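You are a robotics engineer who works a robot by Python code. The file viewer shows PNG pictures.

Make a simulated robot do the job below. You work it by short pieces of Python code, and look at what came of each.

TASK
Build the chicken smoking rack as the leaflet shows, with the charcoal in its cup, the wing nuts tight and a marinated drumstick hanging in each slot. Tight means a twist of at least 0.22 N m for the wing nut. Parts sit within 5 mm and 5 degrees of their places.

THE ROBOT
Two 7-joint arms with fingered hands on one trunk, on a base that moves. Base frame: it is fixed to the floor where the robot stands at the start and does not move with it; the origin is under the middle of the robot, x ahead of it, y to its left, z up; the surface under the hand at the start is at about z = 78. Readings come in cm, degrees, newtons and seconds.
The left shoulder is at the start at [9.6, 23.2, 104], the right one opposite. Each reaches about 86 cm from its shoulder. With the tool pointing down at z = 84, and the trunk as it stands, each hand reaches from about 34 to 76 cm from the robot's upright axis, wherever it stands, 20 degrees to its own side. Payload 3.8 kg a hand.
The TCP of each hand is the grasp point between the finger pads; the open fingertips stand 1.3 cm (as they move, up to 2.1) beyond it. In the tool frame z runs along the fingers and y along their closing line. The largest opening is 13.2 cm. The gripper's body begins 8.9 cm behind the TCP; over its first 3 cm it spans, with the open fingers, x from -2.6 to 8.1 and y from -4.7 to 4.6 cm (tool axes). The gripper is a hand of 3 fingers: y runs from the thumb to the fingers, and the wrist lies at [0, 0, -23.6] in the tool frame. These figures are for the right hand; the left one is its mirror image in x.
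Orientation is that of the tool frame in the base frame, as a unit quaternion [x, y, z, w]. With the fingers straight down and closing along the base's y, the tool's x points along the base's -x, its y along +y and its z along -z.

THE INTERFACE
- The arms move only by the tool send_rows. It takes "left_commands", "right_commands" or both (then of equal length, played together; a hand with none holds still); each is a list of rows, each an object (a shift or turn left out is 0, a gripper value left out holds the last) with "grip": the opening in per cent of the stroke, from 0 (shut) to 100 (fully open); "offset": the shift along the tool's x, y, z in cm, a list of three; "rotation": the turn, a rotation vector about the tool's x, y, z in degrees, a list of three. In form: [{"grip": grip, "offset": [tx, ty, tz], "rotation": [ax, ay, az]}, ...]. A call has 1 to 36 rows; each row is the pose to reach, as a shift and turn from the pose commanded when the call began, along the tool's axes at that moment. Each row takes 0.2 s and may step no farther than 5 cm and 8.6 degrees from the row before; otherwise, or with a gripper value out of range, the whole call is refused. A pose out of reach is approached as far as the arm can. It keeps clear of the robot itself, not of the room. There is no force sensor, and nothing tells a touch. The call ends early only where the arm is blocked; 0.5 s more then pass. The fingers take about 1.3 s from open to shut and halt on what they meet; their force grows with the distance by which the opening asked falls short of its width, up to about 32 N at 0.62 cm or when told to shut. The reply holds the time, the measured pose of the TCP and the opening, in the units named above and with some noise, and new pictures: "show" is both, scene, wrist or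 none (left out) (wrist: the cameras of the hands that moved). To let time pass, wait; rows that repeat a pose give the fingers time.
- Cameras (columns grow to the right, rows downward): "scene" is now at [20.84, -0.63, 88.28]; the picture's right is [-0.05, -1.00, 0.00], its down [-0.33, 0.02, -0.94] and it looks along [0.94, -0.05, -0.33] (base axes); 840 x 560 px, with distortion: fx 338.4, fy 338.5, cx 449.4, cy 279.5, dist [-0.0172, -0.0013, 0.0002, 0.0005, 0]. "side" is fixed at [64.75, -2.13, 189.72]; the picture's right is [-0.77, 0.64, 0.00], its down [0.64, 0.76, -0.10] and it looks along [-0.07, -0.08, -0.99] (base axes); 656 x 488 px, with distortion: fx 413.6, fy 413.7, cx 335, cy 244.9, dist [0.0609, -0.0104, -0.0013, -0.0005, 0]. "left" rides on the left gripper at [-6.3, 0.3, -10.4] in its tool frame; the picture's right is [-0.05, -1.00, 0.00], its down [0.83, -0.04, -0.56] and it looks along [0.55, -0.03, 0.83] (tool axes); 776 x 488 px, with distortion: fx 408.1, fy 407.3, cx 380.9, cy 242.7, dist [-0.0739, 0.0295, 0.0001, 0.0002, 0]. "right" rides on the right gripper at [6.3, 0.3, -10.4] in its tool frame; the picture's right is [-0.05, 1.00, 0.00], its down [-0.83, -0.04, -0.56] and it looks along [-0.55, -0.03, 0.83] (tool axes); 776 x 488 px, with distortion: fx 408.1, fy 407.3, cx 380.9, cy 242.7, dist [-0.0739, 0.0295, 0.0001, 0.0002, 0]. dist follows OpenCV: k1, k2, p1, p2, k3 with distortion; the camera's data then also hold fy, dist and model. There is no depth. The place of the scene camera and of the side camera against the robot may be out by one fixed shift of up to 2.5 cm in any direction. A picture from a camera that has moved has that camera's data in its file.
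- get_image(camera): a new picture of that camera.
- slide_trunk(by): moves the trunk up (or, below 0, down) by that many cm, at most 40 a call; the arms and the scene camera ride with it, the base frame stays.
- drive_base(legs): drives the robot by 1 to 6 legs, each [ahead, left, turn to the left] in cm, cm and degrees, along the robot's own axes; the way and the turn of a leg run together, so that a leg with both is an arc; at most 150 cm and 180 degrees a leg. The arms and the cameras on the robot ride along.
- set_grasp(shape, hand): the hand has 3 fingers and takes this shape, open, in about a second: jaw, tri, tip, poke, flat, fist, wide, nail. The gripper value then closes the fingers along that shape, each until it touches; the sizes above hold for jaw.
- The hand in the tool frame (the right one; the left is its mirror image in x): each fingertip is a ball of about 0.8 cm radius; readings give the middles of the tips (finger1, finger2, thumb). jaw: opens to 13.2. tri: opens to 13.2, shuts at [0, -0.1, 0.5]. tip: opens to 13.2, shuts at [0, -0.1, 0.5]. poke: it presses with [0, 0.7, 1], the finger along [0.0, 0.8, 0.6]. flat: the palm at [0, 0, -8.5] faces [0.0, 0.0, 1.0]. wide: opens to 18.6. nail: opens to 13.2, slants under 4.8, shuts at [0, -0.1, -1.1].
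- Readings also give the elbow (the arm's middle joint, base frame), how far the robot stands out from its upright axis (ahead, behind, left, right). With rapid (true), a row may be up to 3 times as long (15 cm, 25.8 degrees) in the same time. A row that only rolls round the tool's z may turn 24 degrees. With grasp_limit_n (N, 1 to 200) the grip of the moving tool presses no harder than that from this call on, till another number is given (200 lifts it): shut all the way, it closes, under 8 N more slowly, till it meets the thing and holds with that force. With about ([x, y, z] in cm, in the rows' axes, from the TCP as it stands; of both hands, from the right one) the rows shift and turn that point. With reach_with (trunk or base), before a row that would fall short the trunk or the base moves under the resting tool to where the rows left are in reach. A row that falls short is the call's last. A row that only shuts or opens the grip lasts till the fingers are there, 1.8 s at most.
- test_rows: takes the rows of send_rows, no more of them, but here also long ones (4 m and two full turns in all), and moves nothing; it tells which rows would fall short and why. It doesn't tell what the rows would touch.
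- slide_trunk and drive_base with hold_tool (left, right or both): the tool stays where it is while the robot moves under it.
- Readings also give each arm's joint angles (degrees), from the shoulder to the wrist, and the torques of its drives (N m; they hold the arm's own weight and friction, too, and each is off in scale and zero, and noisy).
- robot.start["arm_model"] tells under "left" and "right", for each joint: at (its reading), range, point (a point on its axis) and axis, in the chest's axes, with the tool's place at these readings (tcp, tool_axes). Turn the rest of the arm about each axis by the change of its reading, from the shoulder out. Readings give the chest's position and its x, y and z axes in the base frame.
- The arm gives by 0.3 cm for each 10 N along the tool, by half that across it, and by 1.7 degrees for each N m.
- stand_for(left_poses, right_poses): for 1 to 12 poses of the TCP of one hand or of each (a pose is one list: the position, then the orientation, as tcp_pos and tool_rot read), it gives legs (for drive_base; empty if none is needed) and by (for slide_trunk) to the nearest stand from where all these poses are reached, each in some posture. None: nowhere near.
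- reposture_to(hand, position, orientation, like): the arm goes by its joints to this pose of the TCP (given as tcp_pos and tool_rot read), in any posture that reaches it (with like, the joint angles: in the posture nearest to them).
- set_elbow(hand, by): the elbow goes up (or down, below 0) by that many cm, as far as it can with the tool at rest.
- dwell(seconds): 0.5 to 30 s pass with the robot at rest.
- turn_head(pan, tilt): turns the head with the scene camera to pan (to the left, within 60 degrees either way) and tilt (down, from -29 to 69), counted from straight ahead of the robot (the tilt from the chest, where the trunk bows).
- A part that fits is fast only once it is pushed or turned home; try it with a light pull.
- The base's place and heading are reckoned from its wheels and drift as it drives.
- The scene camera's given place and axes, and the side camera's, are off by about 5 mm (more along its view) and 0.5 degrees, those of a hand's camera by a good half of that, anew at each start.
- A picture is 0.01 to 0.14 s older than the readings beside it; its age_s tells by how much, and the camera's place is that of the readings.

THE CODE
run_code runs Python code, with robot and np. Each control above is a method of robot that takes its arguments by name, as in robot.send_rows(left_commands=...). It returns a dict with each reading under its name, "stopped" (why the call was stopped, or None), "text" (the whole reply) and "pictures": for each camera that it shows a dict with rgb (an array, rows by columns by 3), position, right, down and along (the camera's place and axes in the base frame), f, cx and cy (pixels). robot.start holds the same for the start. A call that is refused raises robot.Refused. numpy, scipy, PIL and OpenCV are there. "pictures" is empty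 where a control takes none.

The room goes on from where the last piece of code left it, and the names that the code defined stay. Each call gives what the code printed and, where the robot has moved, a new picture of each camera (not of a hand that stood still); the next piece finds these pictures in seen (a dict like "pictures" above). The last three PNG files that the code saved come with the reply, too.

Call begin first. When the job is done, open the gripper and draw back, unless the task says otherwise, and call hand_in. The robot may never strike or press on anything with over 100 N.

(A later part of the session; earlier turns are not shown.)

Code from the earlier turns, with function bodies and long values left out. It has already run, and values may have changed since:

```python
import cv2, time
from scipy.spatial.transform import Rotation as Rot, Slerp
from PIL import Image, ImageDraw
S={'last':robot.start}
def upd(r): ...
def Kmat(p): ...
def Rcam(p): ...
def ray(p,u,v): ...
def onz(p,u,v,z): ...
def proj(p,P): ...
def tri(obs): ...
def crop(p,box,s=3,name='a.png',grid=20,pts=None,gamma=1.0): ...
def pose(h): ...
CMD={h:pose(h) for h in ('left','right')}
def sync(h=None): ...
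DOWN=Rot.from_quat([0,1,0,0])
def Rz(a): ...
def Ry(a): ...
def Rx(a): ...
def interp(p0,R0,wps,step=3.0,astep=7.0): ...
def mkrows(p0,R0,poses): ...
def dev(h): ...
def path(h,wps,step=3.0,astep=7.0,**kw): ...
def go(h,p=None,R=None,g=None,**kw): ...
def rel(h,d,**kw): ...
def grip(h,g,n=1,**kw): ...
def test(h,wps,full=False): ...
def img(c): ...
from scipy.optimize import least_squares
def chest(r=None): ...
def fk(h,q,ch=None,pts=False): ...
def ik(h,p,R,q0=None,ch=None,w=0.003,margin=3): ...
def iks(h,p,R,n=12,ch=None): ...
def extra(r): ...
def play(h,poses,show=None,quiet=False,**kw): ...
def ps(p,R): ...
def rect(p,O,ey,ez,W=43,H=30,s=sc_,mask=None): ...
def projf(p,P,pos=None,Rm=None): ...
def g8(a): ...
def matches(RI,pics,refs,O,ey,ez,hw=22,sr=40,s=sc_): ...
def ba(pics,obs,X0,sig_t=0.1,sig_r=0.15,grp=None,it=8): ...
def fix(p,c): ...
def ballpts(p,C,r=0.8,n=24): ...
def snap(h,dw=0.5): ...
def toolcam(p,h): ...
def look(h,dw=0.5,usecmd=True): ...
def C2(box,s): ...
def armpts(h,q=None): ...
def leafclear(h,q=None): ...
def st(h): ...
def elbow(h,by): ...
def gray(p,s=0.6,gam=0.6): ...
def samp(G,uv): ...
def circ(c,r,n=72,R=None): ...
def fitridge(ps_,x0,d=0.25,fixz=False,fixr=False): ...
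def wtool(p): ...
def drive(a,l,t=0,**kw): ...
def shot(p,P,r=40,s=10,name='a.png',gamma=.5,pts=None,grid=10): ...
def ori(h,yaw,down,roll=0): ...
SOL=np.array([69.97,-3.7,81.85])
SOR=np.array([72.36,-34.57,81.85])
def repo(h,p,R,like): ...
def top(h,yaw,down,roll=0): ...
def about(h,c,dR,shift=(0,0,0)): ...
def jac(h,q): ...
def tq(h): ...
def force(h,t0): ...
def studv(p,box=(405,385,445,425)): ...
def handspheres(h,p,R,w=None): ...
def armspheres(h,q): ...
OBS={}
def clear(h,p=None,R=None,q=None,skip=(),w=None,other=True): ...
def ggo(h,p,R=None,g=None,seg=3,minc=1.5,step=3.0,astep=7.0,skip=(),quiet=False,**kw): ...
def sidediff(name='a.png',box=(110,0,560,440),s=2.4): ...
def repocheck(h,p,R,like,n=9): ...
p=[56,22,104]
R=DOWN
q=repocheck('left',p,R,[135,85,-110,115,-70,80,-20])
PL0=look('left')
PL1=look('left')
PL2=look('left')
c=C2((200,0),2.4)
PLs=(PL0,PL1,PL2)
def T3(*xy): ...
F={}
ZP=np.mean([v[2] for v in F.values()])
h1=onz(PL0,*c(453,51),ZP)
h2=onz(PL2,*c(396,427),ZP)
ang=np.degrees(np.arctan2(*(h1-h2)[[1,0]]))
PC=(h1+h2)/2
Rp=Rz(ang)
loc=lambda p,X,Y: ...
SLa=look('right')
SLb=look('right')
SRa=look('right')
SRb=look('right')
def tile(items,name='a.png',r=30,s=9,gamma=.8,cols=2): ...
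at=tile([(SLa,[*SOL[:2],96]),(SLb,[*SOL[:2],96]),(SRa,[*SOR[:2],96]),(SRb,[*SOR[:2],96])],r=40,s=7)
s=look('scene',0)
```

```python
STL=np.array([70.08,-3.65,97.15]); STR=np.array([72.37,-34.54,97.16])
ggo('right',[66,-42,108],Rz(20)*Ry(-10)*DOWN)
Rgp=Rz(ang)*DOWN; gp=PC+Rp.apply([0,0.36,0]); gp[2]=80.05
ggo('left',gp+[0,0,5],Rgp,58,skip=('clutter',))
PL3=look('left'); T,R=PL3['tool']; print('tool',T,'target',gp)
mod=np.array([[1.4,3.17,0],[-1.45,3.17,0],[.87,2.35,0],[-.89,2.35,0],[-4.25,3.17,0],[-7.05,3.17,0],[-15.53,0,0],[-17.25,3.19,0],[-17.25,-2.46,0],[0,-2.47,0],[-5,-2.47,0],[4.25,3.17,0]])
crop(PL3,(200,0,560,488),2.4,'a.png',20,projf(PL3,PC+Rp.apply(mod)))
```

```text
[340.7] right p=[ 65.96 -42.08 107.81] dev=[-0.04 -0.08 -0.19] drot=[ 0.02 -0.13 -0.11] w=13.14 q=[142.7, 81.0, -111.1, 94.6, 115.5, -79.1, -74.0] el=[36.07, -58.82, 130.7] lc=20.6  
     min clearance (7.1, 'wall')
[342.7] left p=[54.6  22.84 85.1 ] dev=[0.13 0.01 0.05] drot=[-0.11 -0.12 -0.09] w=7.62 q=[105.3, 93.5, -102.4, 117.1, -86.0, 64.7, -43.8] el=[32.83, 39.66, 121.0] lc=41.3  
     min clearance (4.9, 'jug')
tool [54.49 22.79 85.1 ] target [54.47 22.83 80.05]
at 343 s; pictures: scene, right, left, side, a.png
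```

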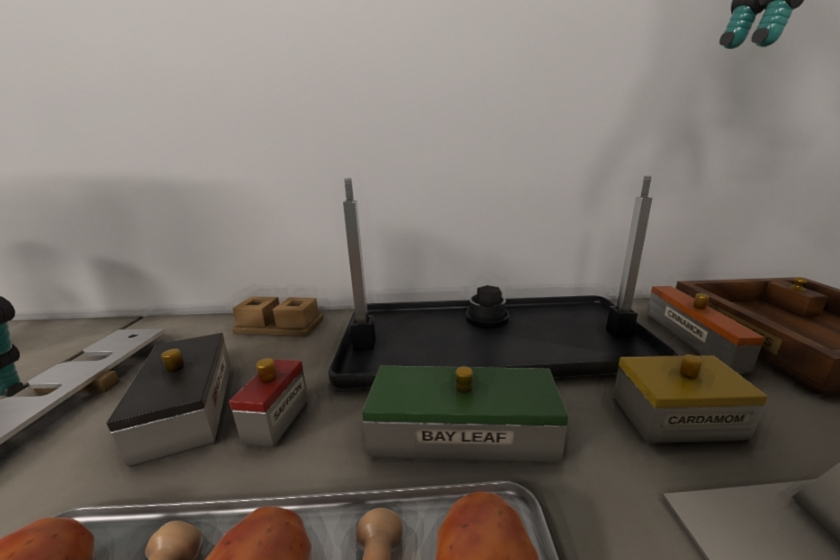

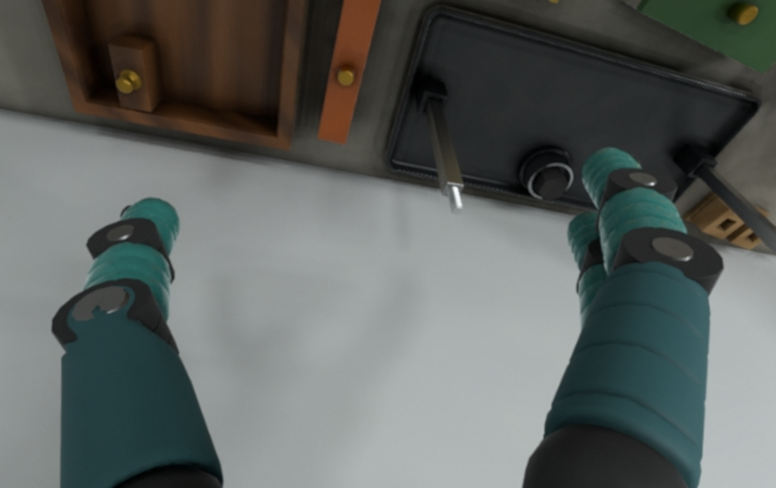

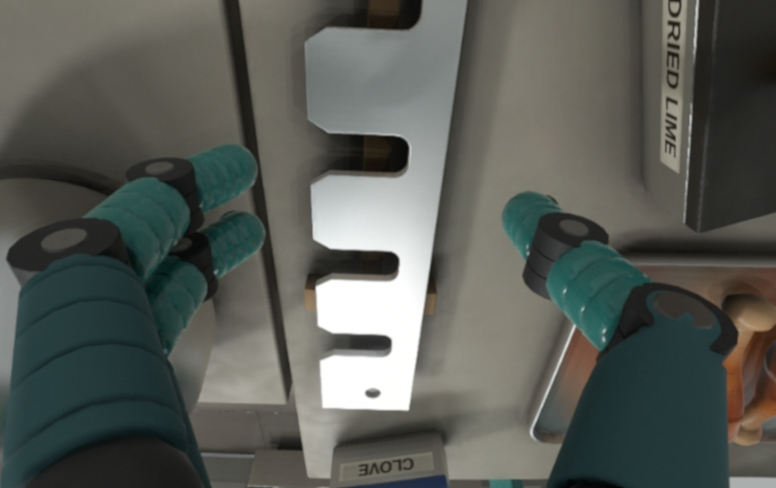

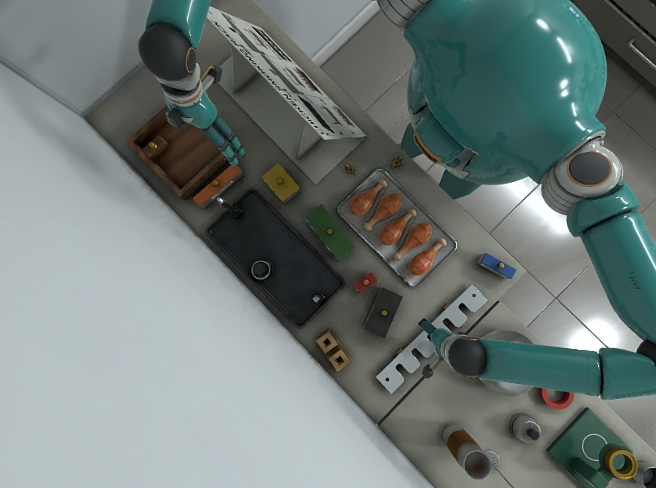

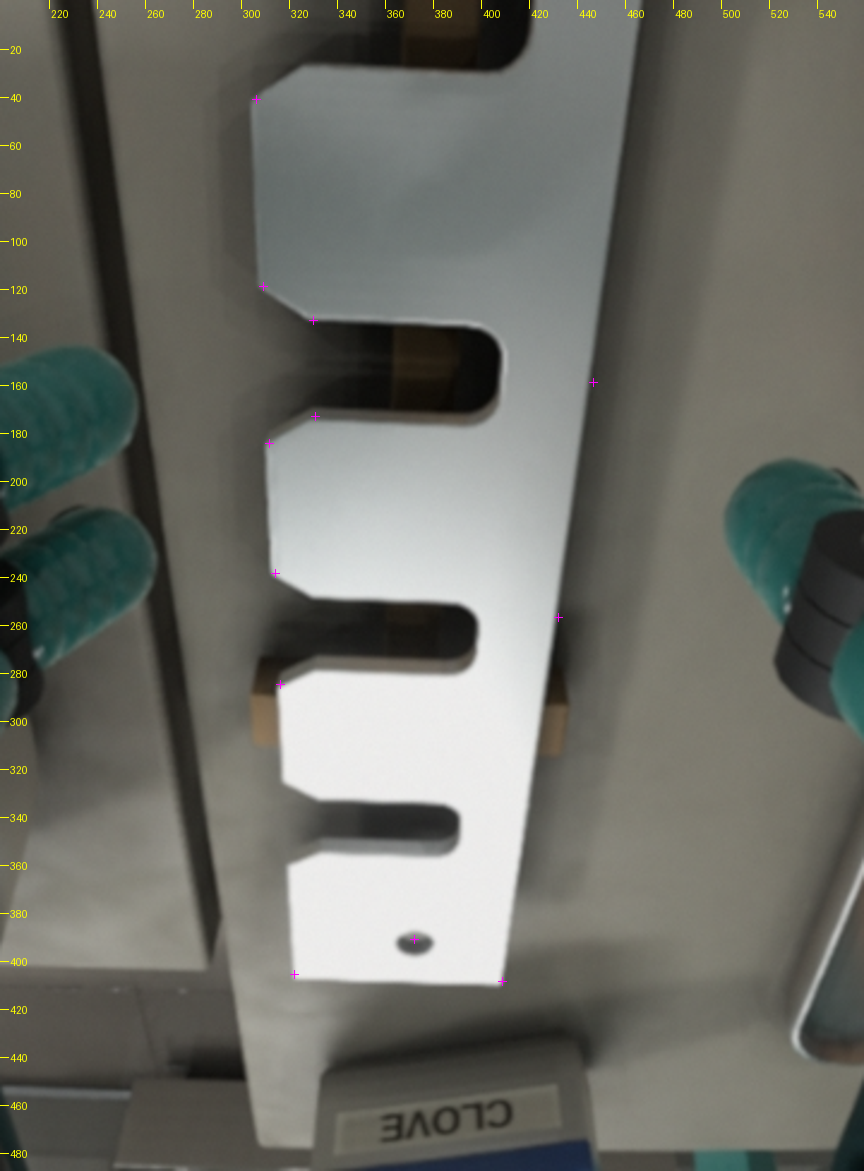

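```python
go('left',gp+[0,0,0.03],step=1.2)
r=grip('left',0,grasp_limit_n=22); print(r['left_fingertips'])
PL4=look('left'); t0=tq('left')
rel('left',[0,0,1.2],step=.4); PL5=look('left'); print('weight',force('left',t0), S['last']['left_fingertips'])
crop(PL4,(180,0,580,488),2.2,'a.png',20,projf(PL4,PC+Rp.apply(mod))); crop(PL5,(180,0,580,488),2.2,'b.png',20,projf(PL4,PC+Rp.apply(mod)))
```

```text
[344.5] left p=[54.38 22.9  80.  ] dev=[-0.09  0.07 -0.08] drot=[-0.11 -0.   -0.09] w=7.62 q=[99.4, 89.7, -103.9, 115.1, -90.8, 58.5, -41.6] el=[34.49, 38.97, 119.19] lc=41.3  
[346.0] left p=[54.37 22.92 79.99] dev=[-0.1   0.09 -0.09] drot=[-0.11 -0.12  0.02] w=4.97 q=[99.4, 89.8, -103.9, 115.2, -90.9, 58.5, -41.6] el=[34.6, 39.08, 119.24] lc=41.3  
[[-1.19, 3.19, 0.55], [1.14, 3.43, 0.47], [-0.01, -3.36, 0.44]]
[347.4] left p=[54.43 22.94 81.29] dev=[-0.04  0.11  0.01] drot=[ 0.   -0.11 -0.21] w=4.82 q=[100.4, 90.8, -103.0, 115.8, -89.8, 60.0, -42.2] el=[34.31, 38.8, 119.79] lc=41.3  
weight [-0.76  0.71  2.15] [[-1.17, 2.93, 0.44], [1.16, 3.56, 0.54], [-0.07, -3.26, 0.42]]
at 348 s; pictures: scene, left, side, a.png, b.png
```

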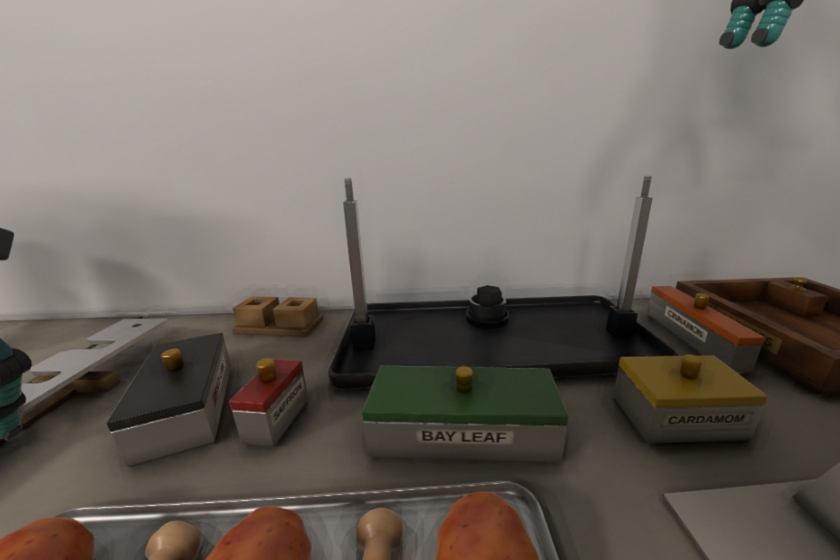

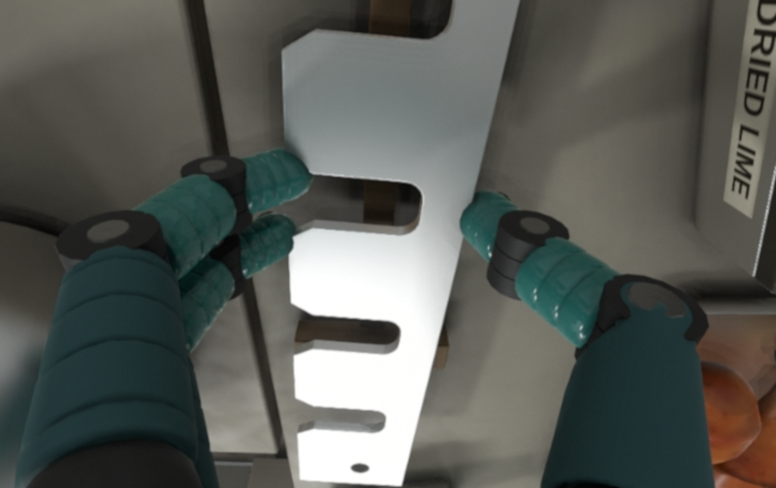

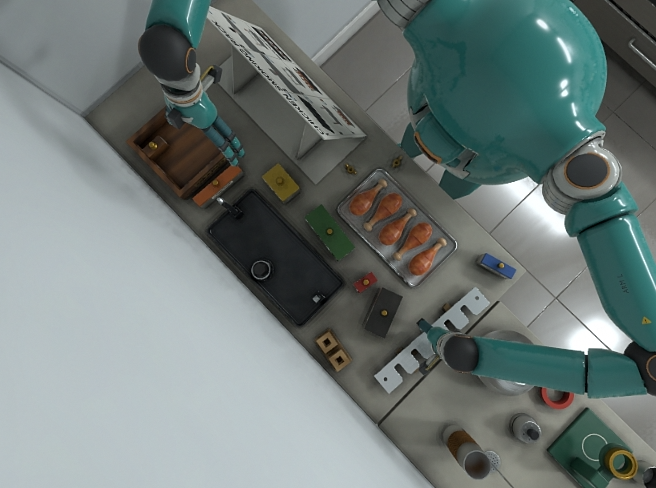

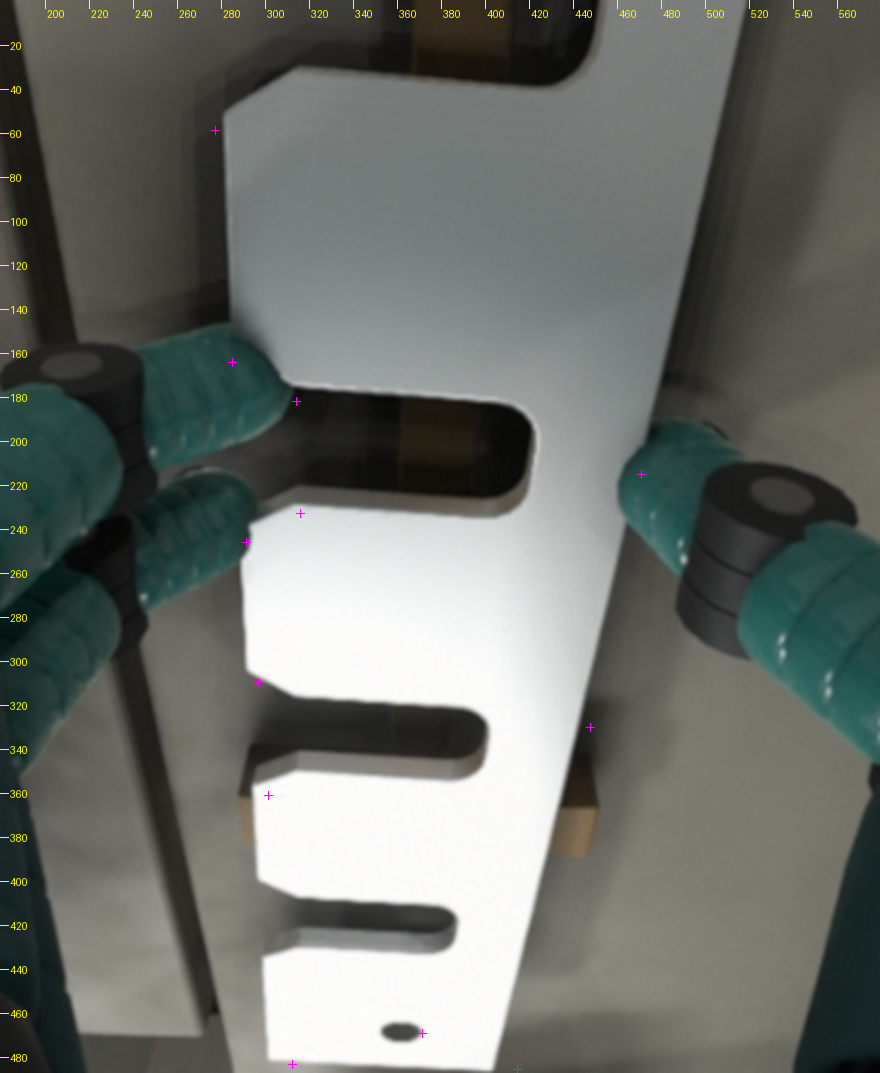

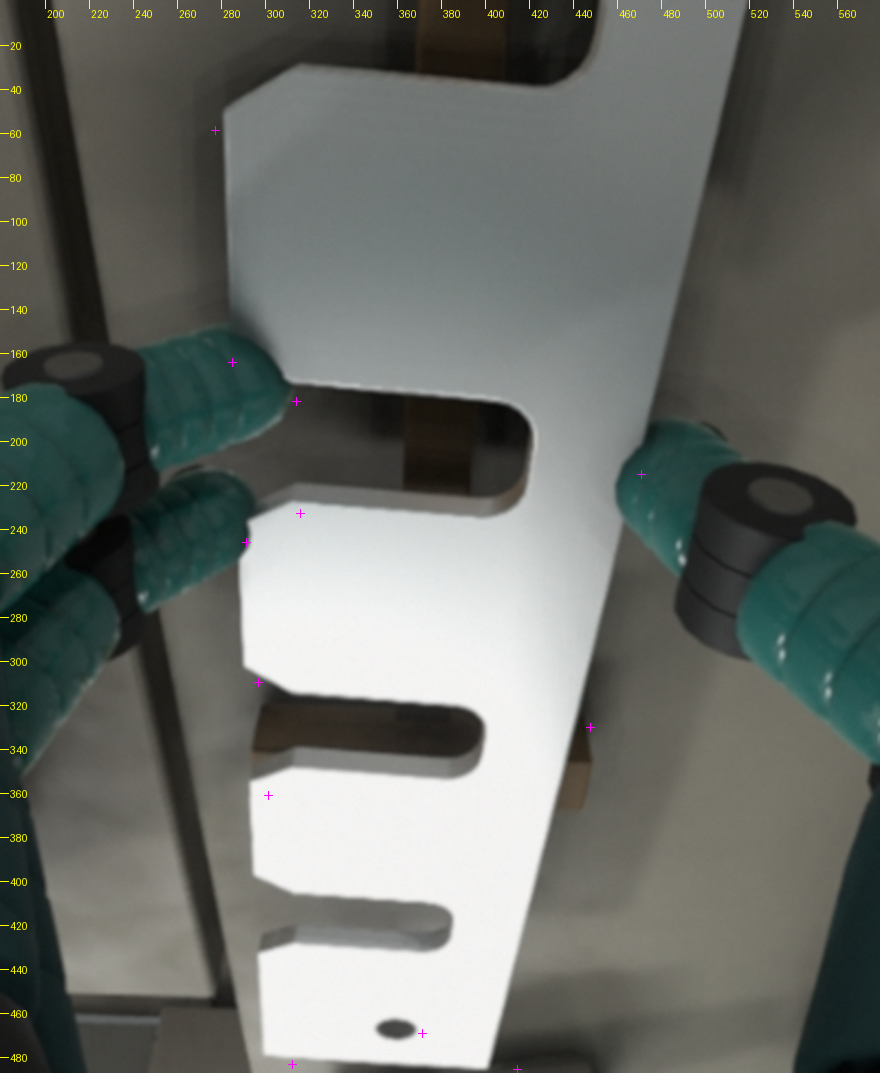

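```python
PITCH=5.635; HH=15.52
def plate_outline(ds=0.25):
    segs=[((17.25,-2.47),(-17.25,-2.47)),((-17.25,-2.47),(-17.25,3.18)),((17.25,3.18),(17.25,-2.47))]
    x=-17.25
    for k in range(-2,3):
        c=k*PITCH; segs+=[((x,3.18),(c-1.43,3.18)),((c-1.43,3.18),(c-.88,2.36)),((c-.88,2.36),(c-.88,-.35)),((c-.3,-.92),(c+.3,-.92)),((c+.88,-.35),(c+.88,2.36)),((c+.88,2.36),(c+1.43,3.18))]; x=c+1.43
    segs.append(((x,3.18),(17.25,3.18)))
    P=[];N=[]
    for a,b in segs:
        a=np.array(a);b=np.array(b);L=np.linalg.norm(b-a);t=(b-a)/L
        for s in np.arange(.15,L-.1,ds): P.append(a+t*s); N.append([-t[1],t[0]])
    for cx in (-HH,HH):
        for th in np.linspace(0,2*np.pi,16,endpoint=False): P.append([cx+.48*np.cos(th),.48*np.sin(th)]); N.append([-np.cos(th),-np.sin(th)])
    P=np.array(P);N=np.array(N); return np.c_[P,0*P[:,0]],np.c_[N,0*N[:,0]]
POUT,PNRM=plate_outline()
def tealmask(p):
    a=p['rgb'].astype(float); m=((a[...,1]-a[...,0])>0.22*a[...,1]+4).astype(np.uint8)
    return cv2.dilate(cv2.morphologyEx(m,cv2.MORPH_OPEN,np.ones((3,3),np.uint8)),np.ones((9,9),np.uint8))
def fitedges(ps_,c,R,Pm,Nm,srs=(8,5,3,2),prior=(1.,3.),pol=1,sel=None,fixed=()):
    c=np.array(c,float); Gs=[gray(p,0.7,1.0) for p in ps_]; Ms=[tealmask(p) for p in ps_]; c0,R0=c.copy(),R
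    for sr in srs:
        D=[]
        for p,G,M in zip(ps_,Gs,Ms):
            W=c+R.apply(Pm); uv=projf(p,W); n=projf(p,W+0.02*R.apply(Nm))-uv
            tg=projf(p,W+0.02*R.apply(np.cross([0,0,1],Nm)))-uv; tg/=np.linalg.norm(tg,axis=1)[:,None]+1e-9
            n=n-tg*(n*tg).sum(1)[:,None]; n/=np.linalg.norm(n,axis=1)[:,None]+1e-9
            ok=(uv[:,0]>3)&(uv[:,0]<G.shape[1]-4)&(uv[:,1]>3)&(uv[:,1]<G.shape[0]-4)
            if sel is not None: ok&=sel(Pm)
            idx=np.where(ok)[0]; idx=idx[M[uv[idx,1].astype(int),uv[idx,0].astype(int)]==0]
            s=np.arange(-sr,sr+.01,.25); prof=np.array([samp(G,uv[idx]+n[idx]*(t-.5))-samp(G,uv[idx]+n[idx]*(t+.5)) for t in s]).T
            prof=np.abs(prof) if pol==0 else prof*pol
            k=prof.argmax(1); g=prof.max(1); good=(g>0.012)&(k>0)&(k<len(s)-1)
            D.append((p,idx[good],(uv[idx]+n[idx]*s[k][:,None])[good],n[idx][good]))
        def f(x):
            Rx_=Rot.from_rotvec(np.radians(x[3:]))*R; cx=c+x[:3]
            r=[((projf(p,cx+Rx_.apply(Pm[i]))-t)*n).sum(1)/0.5 for p,i,t,n in D if len(i)]
            return np.r_[np.concatenate(r),(cx-c0)/np.array(prior[0]),np.degrees((Rx_*R0.inv()).as_rotvec())/np.array(prior[1])]
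        o=least_squares(f,np.zeros(6),loss='soft_l1',f_scale=1.0); c=c+o.x[:3]; R=Rot.from_rotvec(np.radians(o.x[3:]))*R
    return c,R,(len(o.fun)-6,round(float(np.median(np.abs(o.fun[:-6]))*.5),2))
def intool(p,c,R): T,Rt=p['tool']; return Rt.inv().apply(c-T),Rt.inv()*R
c,R,info=fitedges([PL3],PC,Rp,POUT,PNRM); print('on dowels',c,R.as_euler('xyz',degrees=True),info)
c,R,info=fitedges([PL5],PC+[.15,0,1.3],Rz(ang-2.3),POUT,PNRM,srs=(12,8,5,3,2)); print(c,R.as_euler('xyz',degrees=True),info); PT=intool(PL5,c,R); print(PT[0])
def plate_now(p,extra_=()):
    global PT
    T,Rt=p['tool']; c,R,info=fitedges([p,*extra_],T+Rt.apply(PT[0]),Rt*PT[1],POUT,PNRM,srs=(5,3,2),pol=0); PT=intool(p,c,R)
    print('plate',c,R.as_euler('xyz',degrees=True),info,'in tool',PT[0],(DOWN*PT[1]).as_euler('xyz',degrees=True)); return c,R
for i in range(2):
    p=look('left',2); c,R=plate_now(p)
rel('left',[0,0,3],step=1); p=look('left',1); c,R=plate_now(p)
crop(p,(180,0,580,488),2.2,'a.png',20,projf(p,c+R.apply(POUT[::2])))
```

```text
on dowels [54.49 22.55 79.86] [0.24 0.3  2.87] (278, 0.25)
[54.75 22.58 81.04] [-0.18  0.11  0.4 ] (245, 0.44)
[-0.3  -0.29  0.28]
plate [54.75 22.58 81.03] [-0.19  0.19  0.41] (243, 0.41) in tool [-0.3  -0.3   0.29] [-0.11  0.27 -2.28]
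plate [54.75 22.59 81.03] [-0.14  0.19  0.42] (244, 0.42) in tool [-0.3  -0.3   0.29] [-0.07  0.26 -2.28]
[352.8] left p=[54.38 22.84 84.21] dev=[-0.09  0.01 -0.07] drot=[ 0.   -0.11 -0.21] w=4.82 q=[102.9, 93.3, -100.8, 117.1, -87.0, 64.2, -43.5] el=[32.86, 39.4, 120.63] lc=41.3  
plate [54.71 22.49 83.99] [-0.07  0.26  0.34] (239, 0.29) in tool [-0.3  -0.29  0.31] [ 0.03  0.34 -2.28]
at 354 s; pictures: scene, left, side, a.png
```

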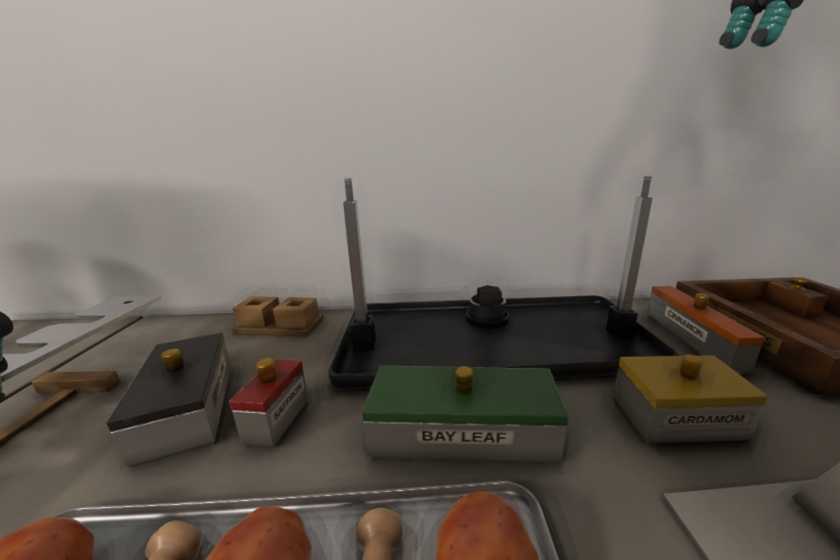

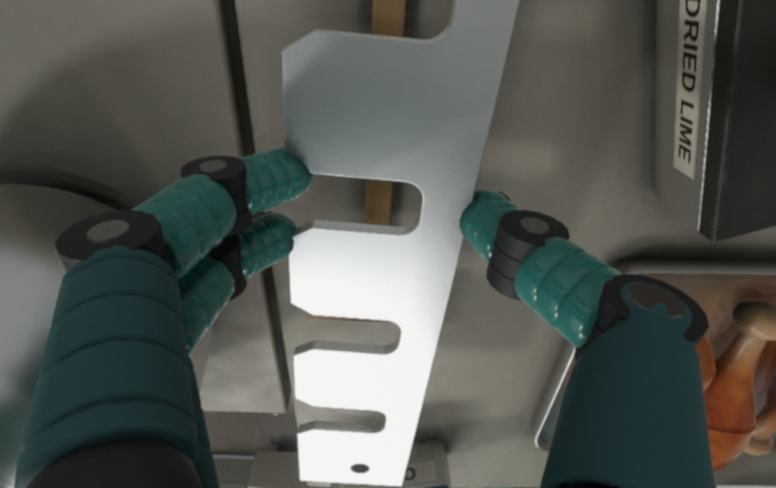

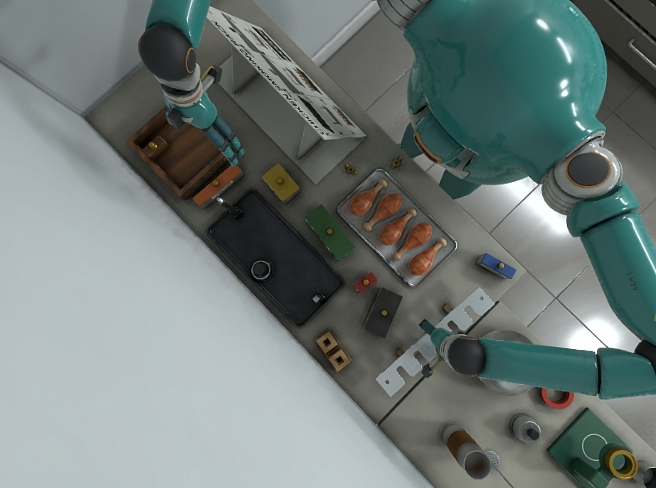

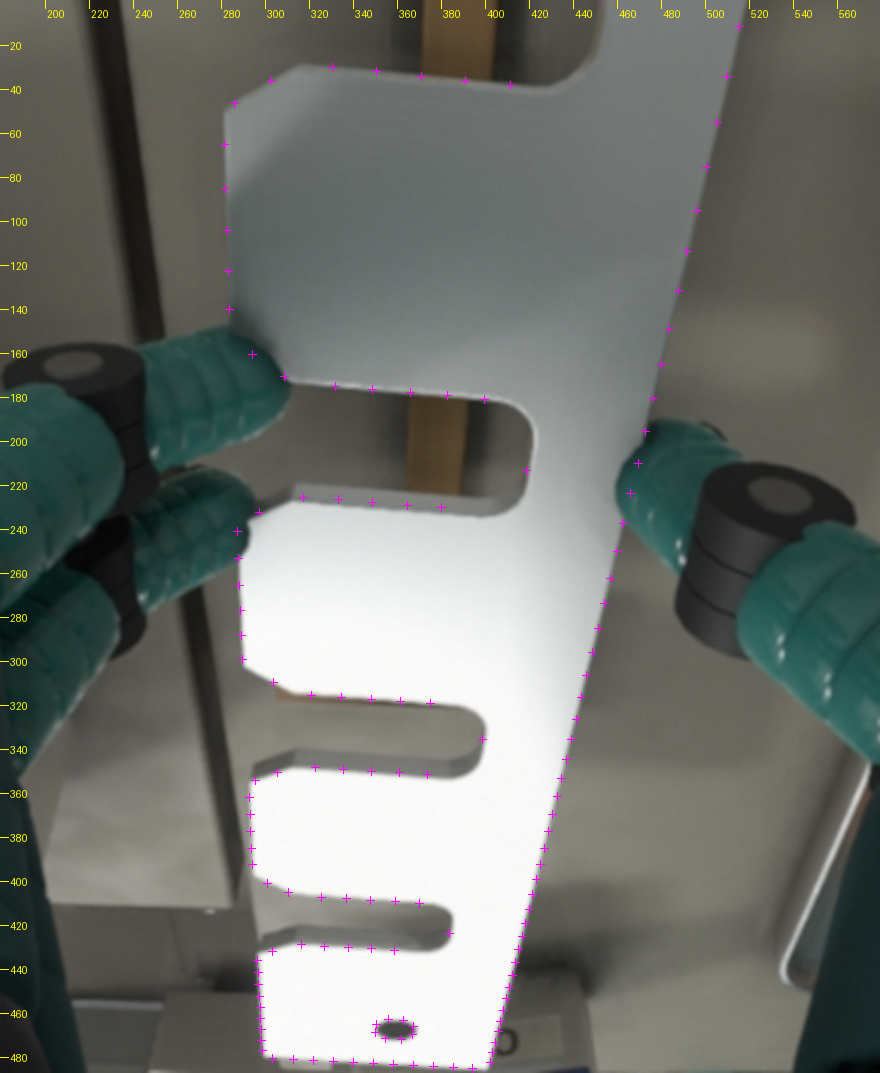

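```python
def tool_for(c,R):
    Rt=R*PT[1].inv(); return np.array(c,float)-Rt.apply(PT[0]),Rt
dS=STL-STR; yawS=np.degrees(np.arctan2(dS[1],dS[0])); CS=(STL+STR)/2; print(yawS,CS)
ggo('left',*tool_for([55,20,101],Rz(2)),step=2)
ggo('left',*tool_for([58,8,101],Rz(50)),step=2,astep=4)
ggo('left',*tool_for([63,-6,101],Rz(yawS)),step=2,astep=4)
p=look('left'); plate_now(p)
ggo('left',*tool_for([CS[0],CS[1],99.8],Rz(yawS)),step=2,astep=4,minc=0.5)
PM0=look('left'); c,R=plate_now(PM0); print(c+R.apply([-HH,0,0]),c+R.apply([HH,0,0]),clear('left'))
```

```text
94.23981091497956 [ 71.22 -19.09  97.16]
[357.0] left p=[ 54.69  20.06 101.33] dev=[ 0.01 -0.21  0.03] drot=[ 0.04 -0.12 -0.27] w=4.84 q=[118.7, 96.2, -88.3, 116.2, -71.5, 88.0, -41.5] el=[31.31, 38.99, 124.77] lc=41.4  
     min clearance (1.4, 'clutter')
[361.2] left p=[ 57.59   7.99 101.25] dev=[ 0.01  0.05 -0.05] drot=[0.22 0.08 0.18] w=4.83 q=[128.8, 76.2, -95.2, 112.2, -68.2, 83.4, 22.1] el=[40.19, 32.12, 127.57] lc=38.1  
     min clearance (12.9, 'postL')
[365.3] left p=[ 62.75  -6.23 101.34] dev=[0.01 0.1  0.04] drot=[0.22 0.12 0.29] w=4.74 q=[132.3, 49.5, -97.4, 91.2, -63.4, 80.7, 70.8] el=[47.67, 19.07, 128.61] lc=29.4  
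     min clearance (5.1, 'postL')
plate [ 62.99  -5.89 101.13] [-1.02  1.6  94.36] (222, 0.24) in tool [-0.35 -0.3   0.3 ] [-1.09  2.1  -2.41]
[369.4] left p=[ 71.   -19.48 100.07] dev=[ 0.03  0.01 -0.02] drot=[0.1  0.09 0.01] w=4.72 q=[128.4, 11.4, -97.5, 31.6, -60.6, 92.7, 51.7] el=[48.81, -1.18, 122.26] lc=23.2  
     min clearance (5.0, 'wall')
plate [ 71.29 -19.17  99.83] [ 0.32 -0.01 94.42] (231, 0.25) in tool [-0.37 -0.31  0.31] [-0.71  2.23 -2.35]
[ 72.49 -34.64  99.83] [70.09 -3.7  99.83] {'leaflet': 18.9, 'wall': 4.9, 'jug': 30.0, 'tumbler': 43.7, 'clutter': 15.6, 'postR': 13.6, 'postL': 14.5, 'other': 10.4}
at 370 s; pictures: scene, left, side
```

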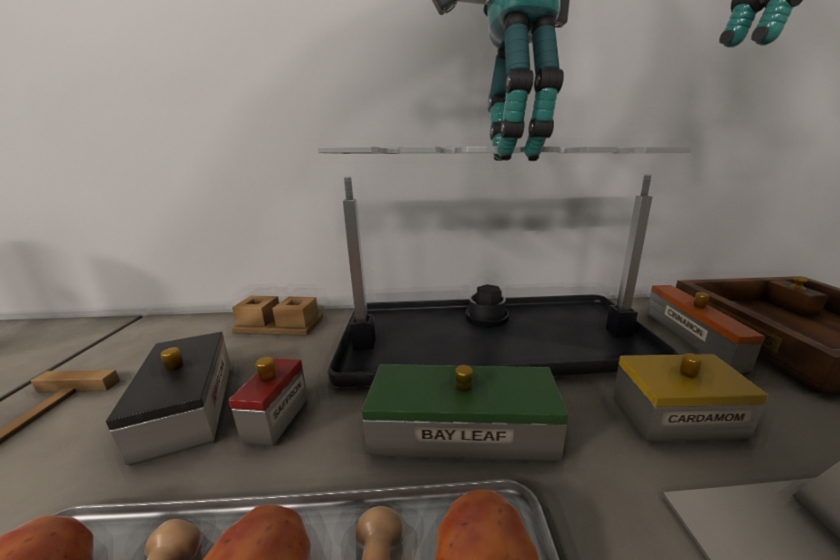

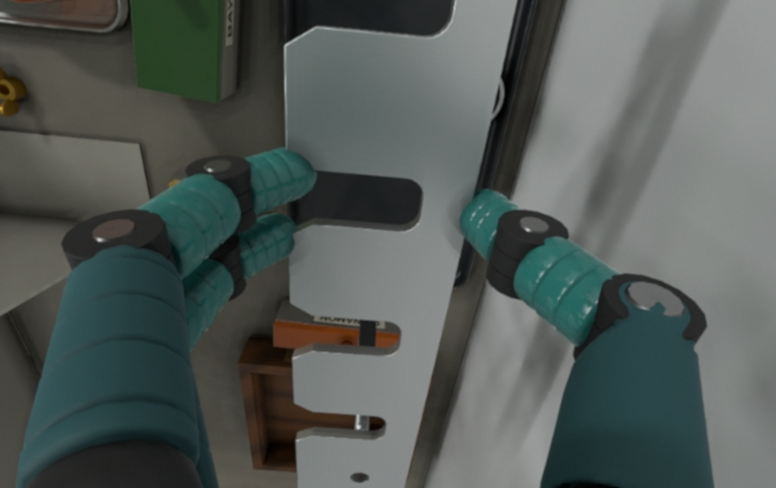

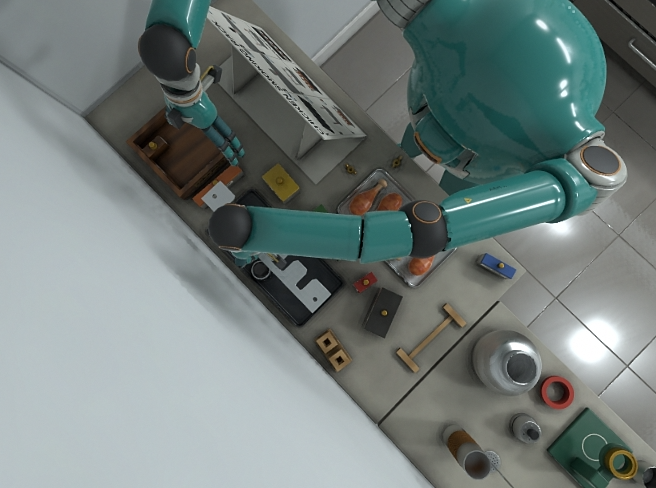

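```python
OBS['plate']=np.array([CS+Rz(yawS).apply([x,y,0])+[0,0,2.7] for x in np.arange(-17,17.1,1) for y in (-2.4,0,3.1)])
ggo('right',[68,-43,108],Rz(-40)*Ry(-5)*DOWN,65)
ggo('right',[72.0,-38.5,105],Rz(-75)*Ry(0)*DOWN,step=2)
def pl_down(z,tilt=0,dxy=(0,0)):
    R=Rz(yawS)*Ry(-tilt); c=np.array([CS[0]+dxy[0],CS[1]+dxy[1],z]); return tool_for(c,R)
RH0=look('right'); PM1=look('left',0); c,R=plate_now(PM1)
at=tile([(RH0,c+R.apply([-HH,0,0]),np.vstack([circ(STR,.4,12),circ(c+R.apply([-HH,0,0]),.48,12)])),(PM1,STR,circ(STR,.4,12))],r=40,s=8)
```

```text
[373.1] right p=[ 68.04 -43.08 107.95] dev=[ 0.04 -0.08 -0.05] drot=[ 0.07  0.21 -0.18] w=8.55 q=[145.1, 71.0, -119.2, 82.9, 119.3, -83.8, -19.4] el=[39.52, -54.2, 132.19] lc=20.1  
     min clearance (6.8, 'plate')
[375.4] right p=[ 71.87 -38.65 104.86] dev=[-0.13 -0.15 -0.14] drot=[ 0.32  0.04 -0.05] w=8.55 q=[140.1, 59.0, -122.2, 69.1, 129.4, -81.6, 10.0] el=[44.13, -49.25, 130.95] lc=17.5  
     min clearance (4.1, 'plate')
plate [ 71.31 -19.23  99.75] [ 0.27  0.1  94.42] (230, 0.26) in tool [-0.37 -0.31  0.31] [-0.77  2.29 -2.36]
at 376 s; pictures: scene, right, side, a.png
```

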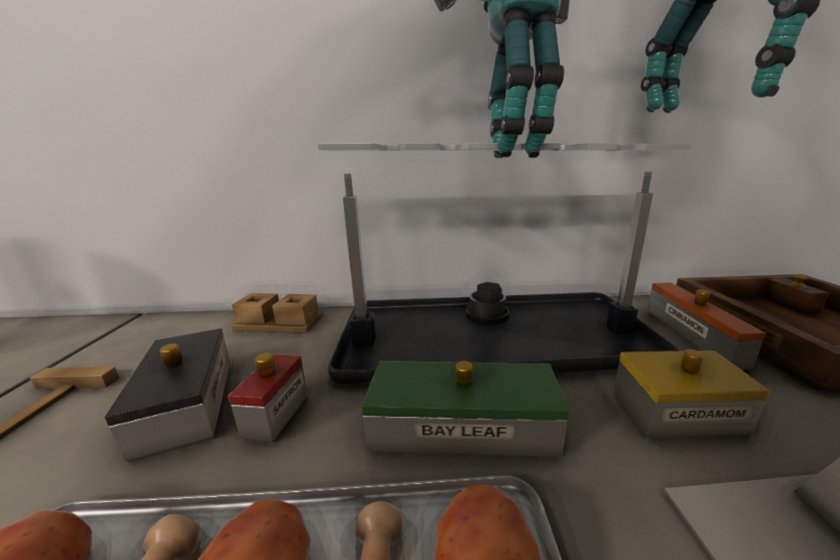

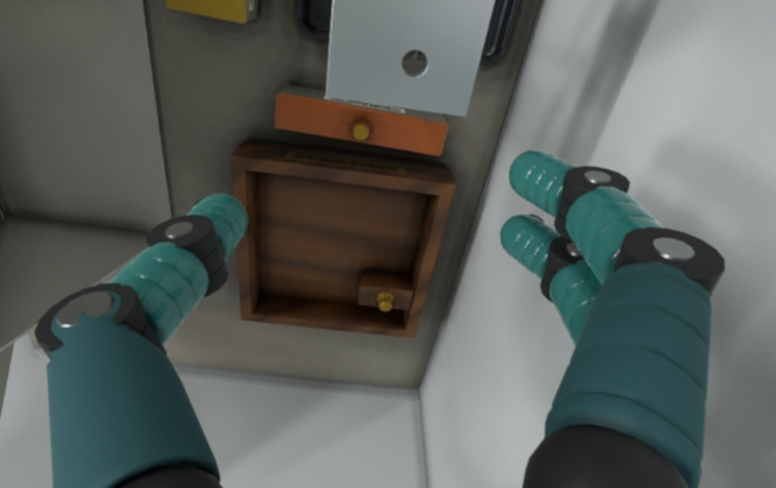

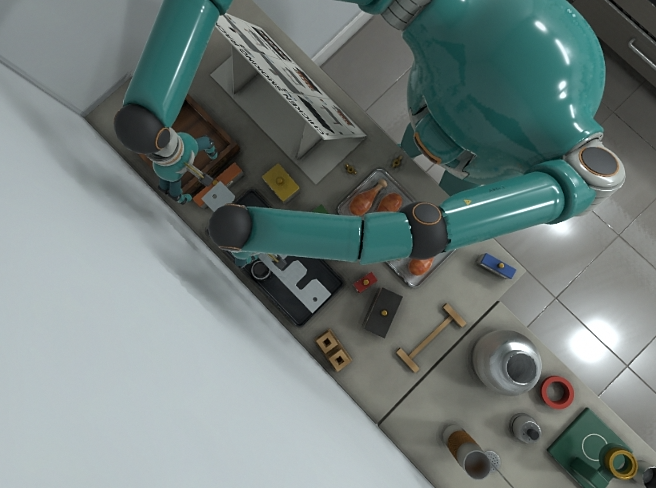

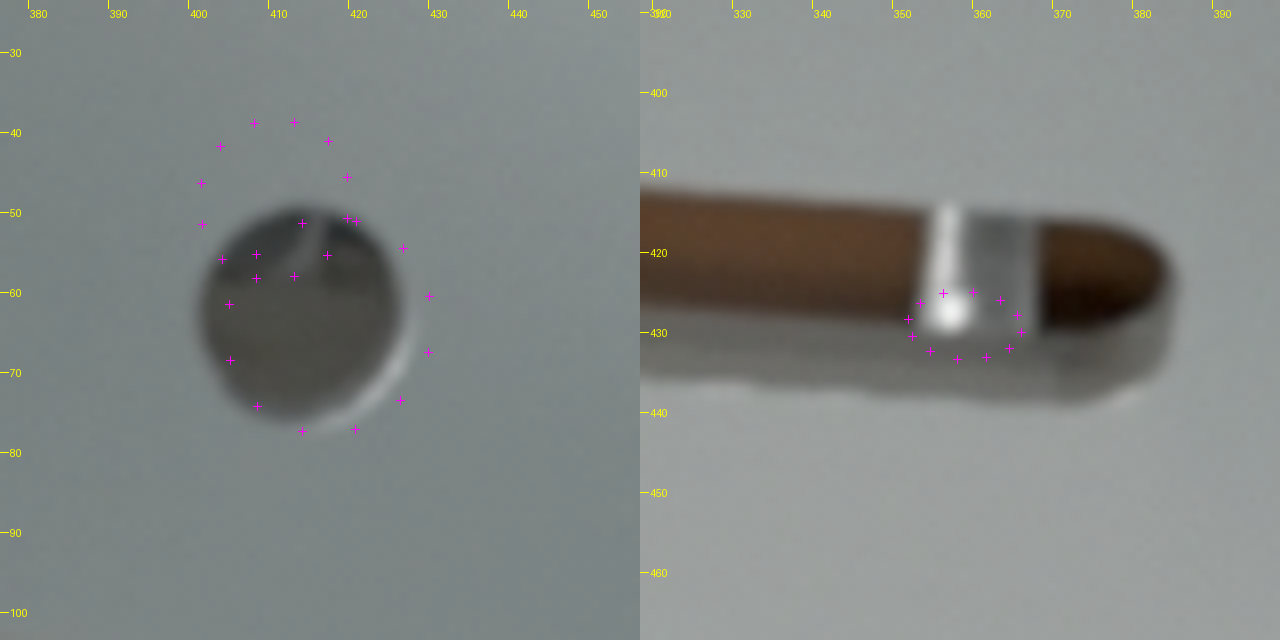

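```python
def plate_move(c_now,R_now,c_des,R_des,T_meas,**kw):
    dR=R_des*R_now.inv(); p,R=CMD['left']
    return go('left',c_des+dR.apply(T_meas-c_now)+(p-T_meas),dR*R,**kw)
plate_move(c,R,np.array([CS[0],CS[1],98.3]),Rz(yawS)*Ry(-1.5),PM1['tool'][0],step=.6)
def chk():
    global PMx,RHx,c,R,at
    PMx=look('left'); RHx=look('right',0); c,R=plate_now(PMx); print('holes',c+R.apply([-HH,0,0]),c+R.apply([HH,0,0]))
    s=look('scene',0)
    at=tile([(RHx,STR),(PMx,STR),(s,STL),(s,STR)],r=30,s=10)
chk()
```

```text
[376.7] left p=[ 71.15 -19.33  98.66] dev=[0.26 0.03 0.04] drot=[ 0.03  0.1  -0.22] w=4.72 q=[128.2, 10.8, -98.3, 32.0, -61.5, 92.4, 51.9] el=[49.08, -1.59, 121.09] lc=22.3  
plate [ 71.3  -19.05  98.38] [ 0.05 -1.4  93.97] (232, 0.25) in tool [-0.38 -0.3   0.3 ] [-0.88  2.32 -2.36]
holes [ 72.38 -34.53  98.  ] [70.23 -3.57 98.75]
at 377 s; pictures: scene, left, side, a.png
```

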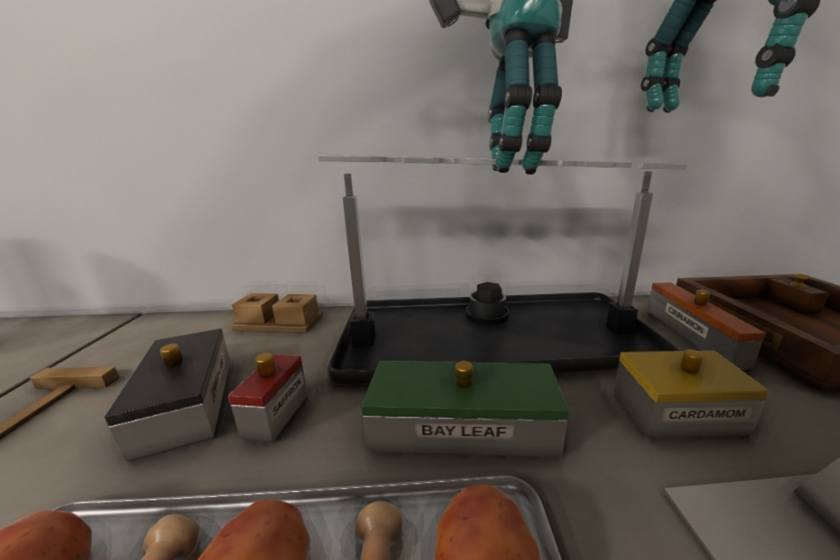

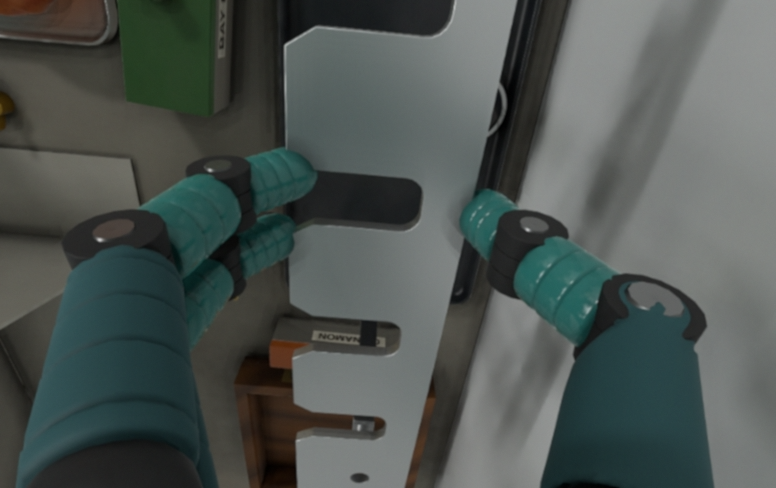

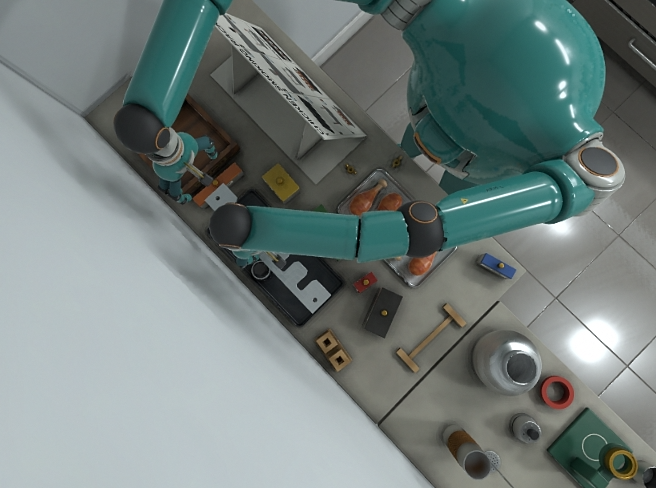

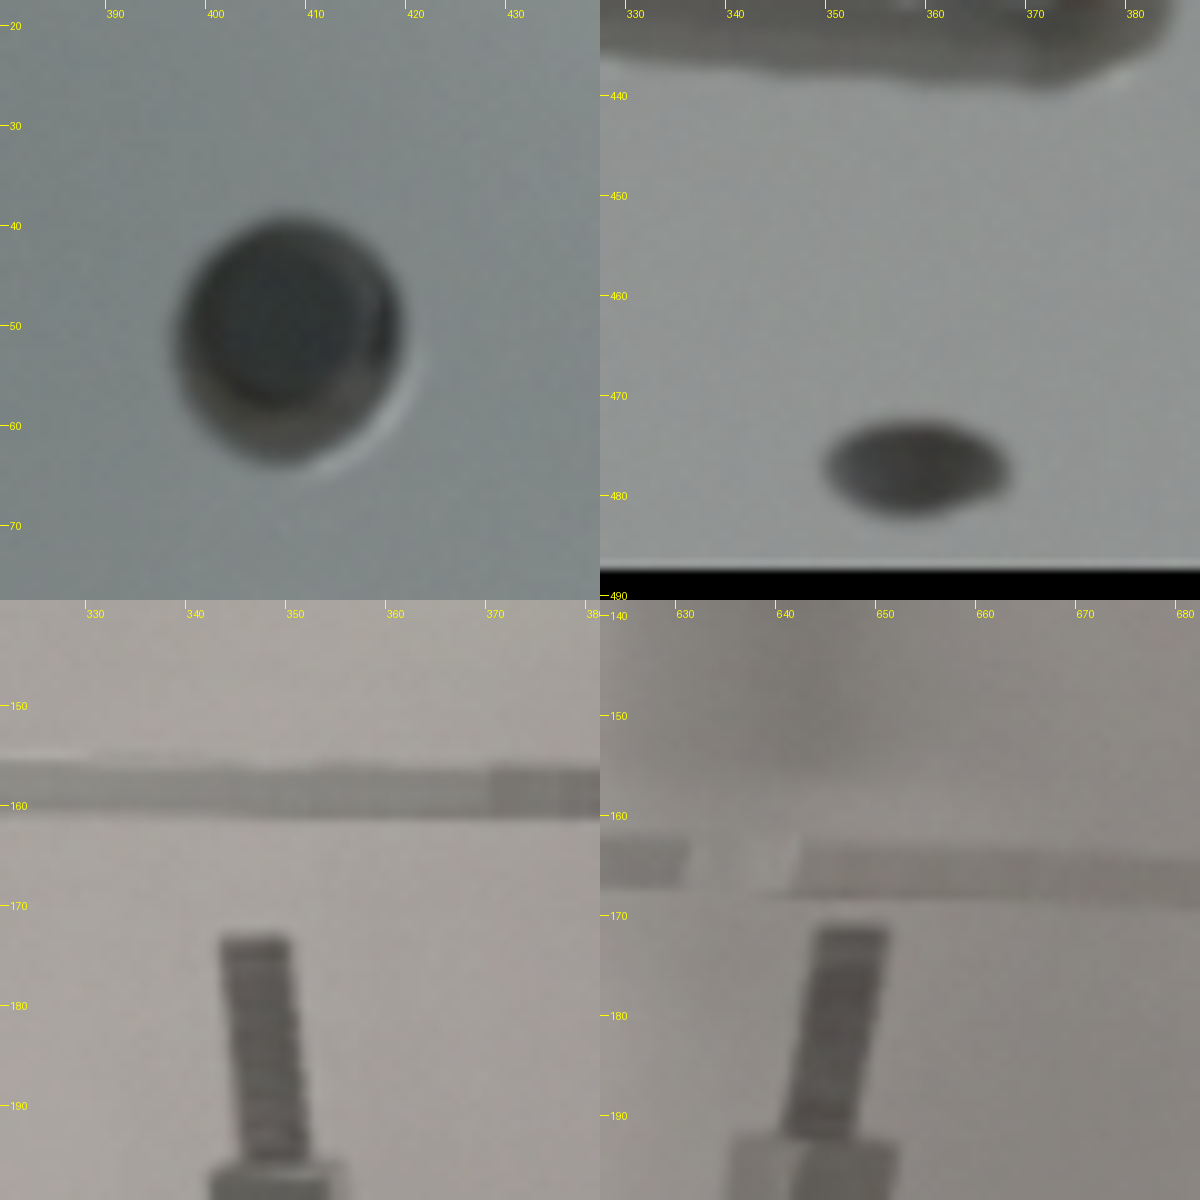

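```python
t0=tq('left')
rel('left',[-.02,-0.05,-.45],step=.25); chk(); print(force('left',t0))
rel('left',[0,0,-.4],step=.2); chk(); print(force('left',t0))
```

```text
[377.9] left p=[ 71.07 -19.42  98.06] dev=[ 0.2  -0.01 -0.11] drot=[ 0.04  0.09 -0.05] w=4.72 q=[127.8, 11.1, -98.4, 33.1, -61.6, 91.6, 52.5] el=[49.0, -1.1, 121.24] lc=22.2  
plate [ 71.25 -19.08  97.85] [ 0.09 -1.37 93.99] (231, 0.25) in tool [-0.38 -0.3   0.3 ] [-0.87  2.31 -2.36]
holes [ 72.33 -34.56  97.48] [70.17 -3.6  98.22]
[-0.26 -0.8  -0.4 ]
[379.1] left p=[ 71.02 -19.41  97.67] dev=[ 0.15  0.   -0.1 ] drot=[ 0.03  0.1  -0.22] w=4.72 q=[127.5, 11.4, -98.4, 33.9, -61.8, 91.1, 52.8] el=[48.93, -1.1, 121.01] lc=22.2  
plate [ 71.27 -19.01  97.38] [ 0.1  -1.36 93.95] (228, 0.26) in tool [-0.38 -0.3   0.31] [-0.79  2.34 -2.36]
holes [ 72.34 -34.49  97.02] [70.2  -3.54 97.75]
[ 0.51 -1.02 -0.77]
at 380 s; pictures: scene, left, side, a.png
```

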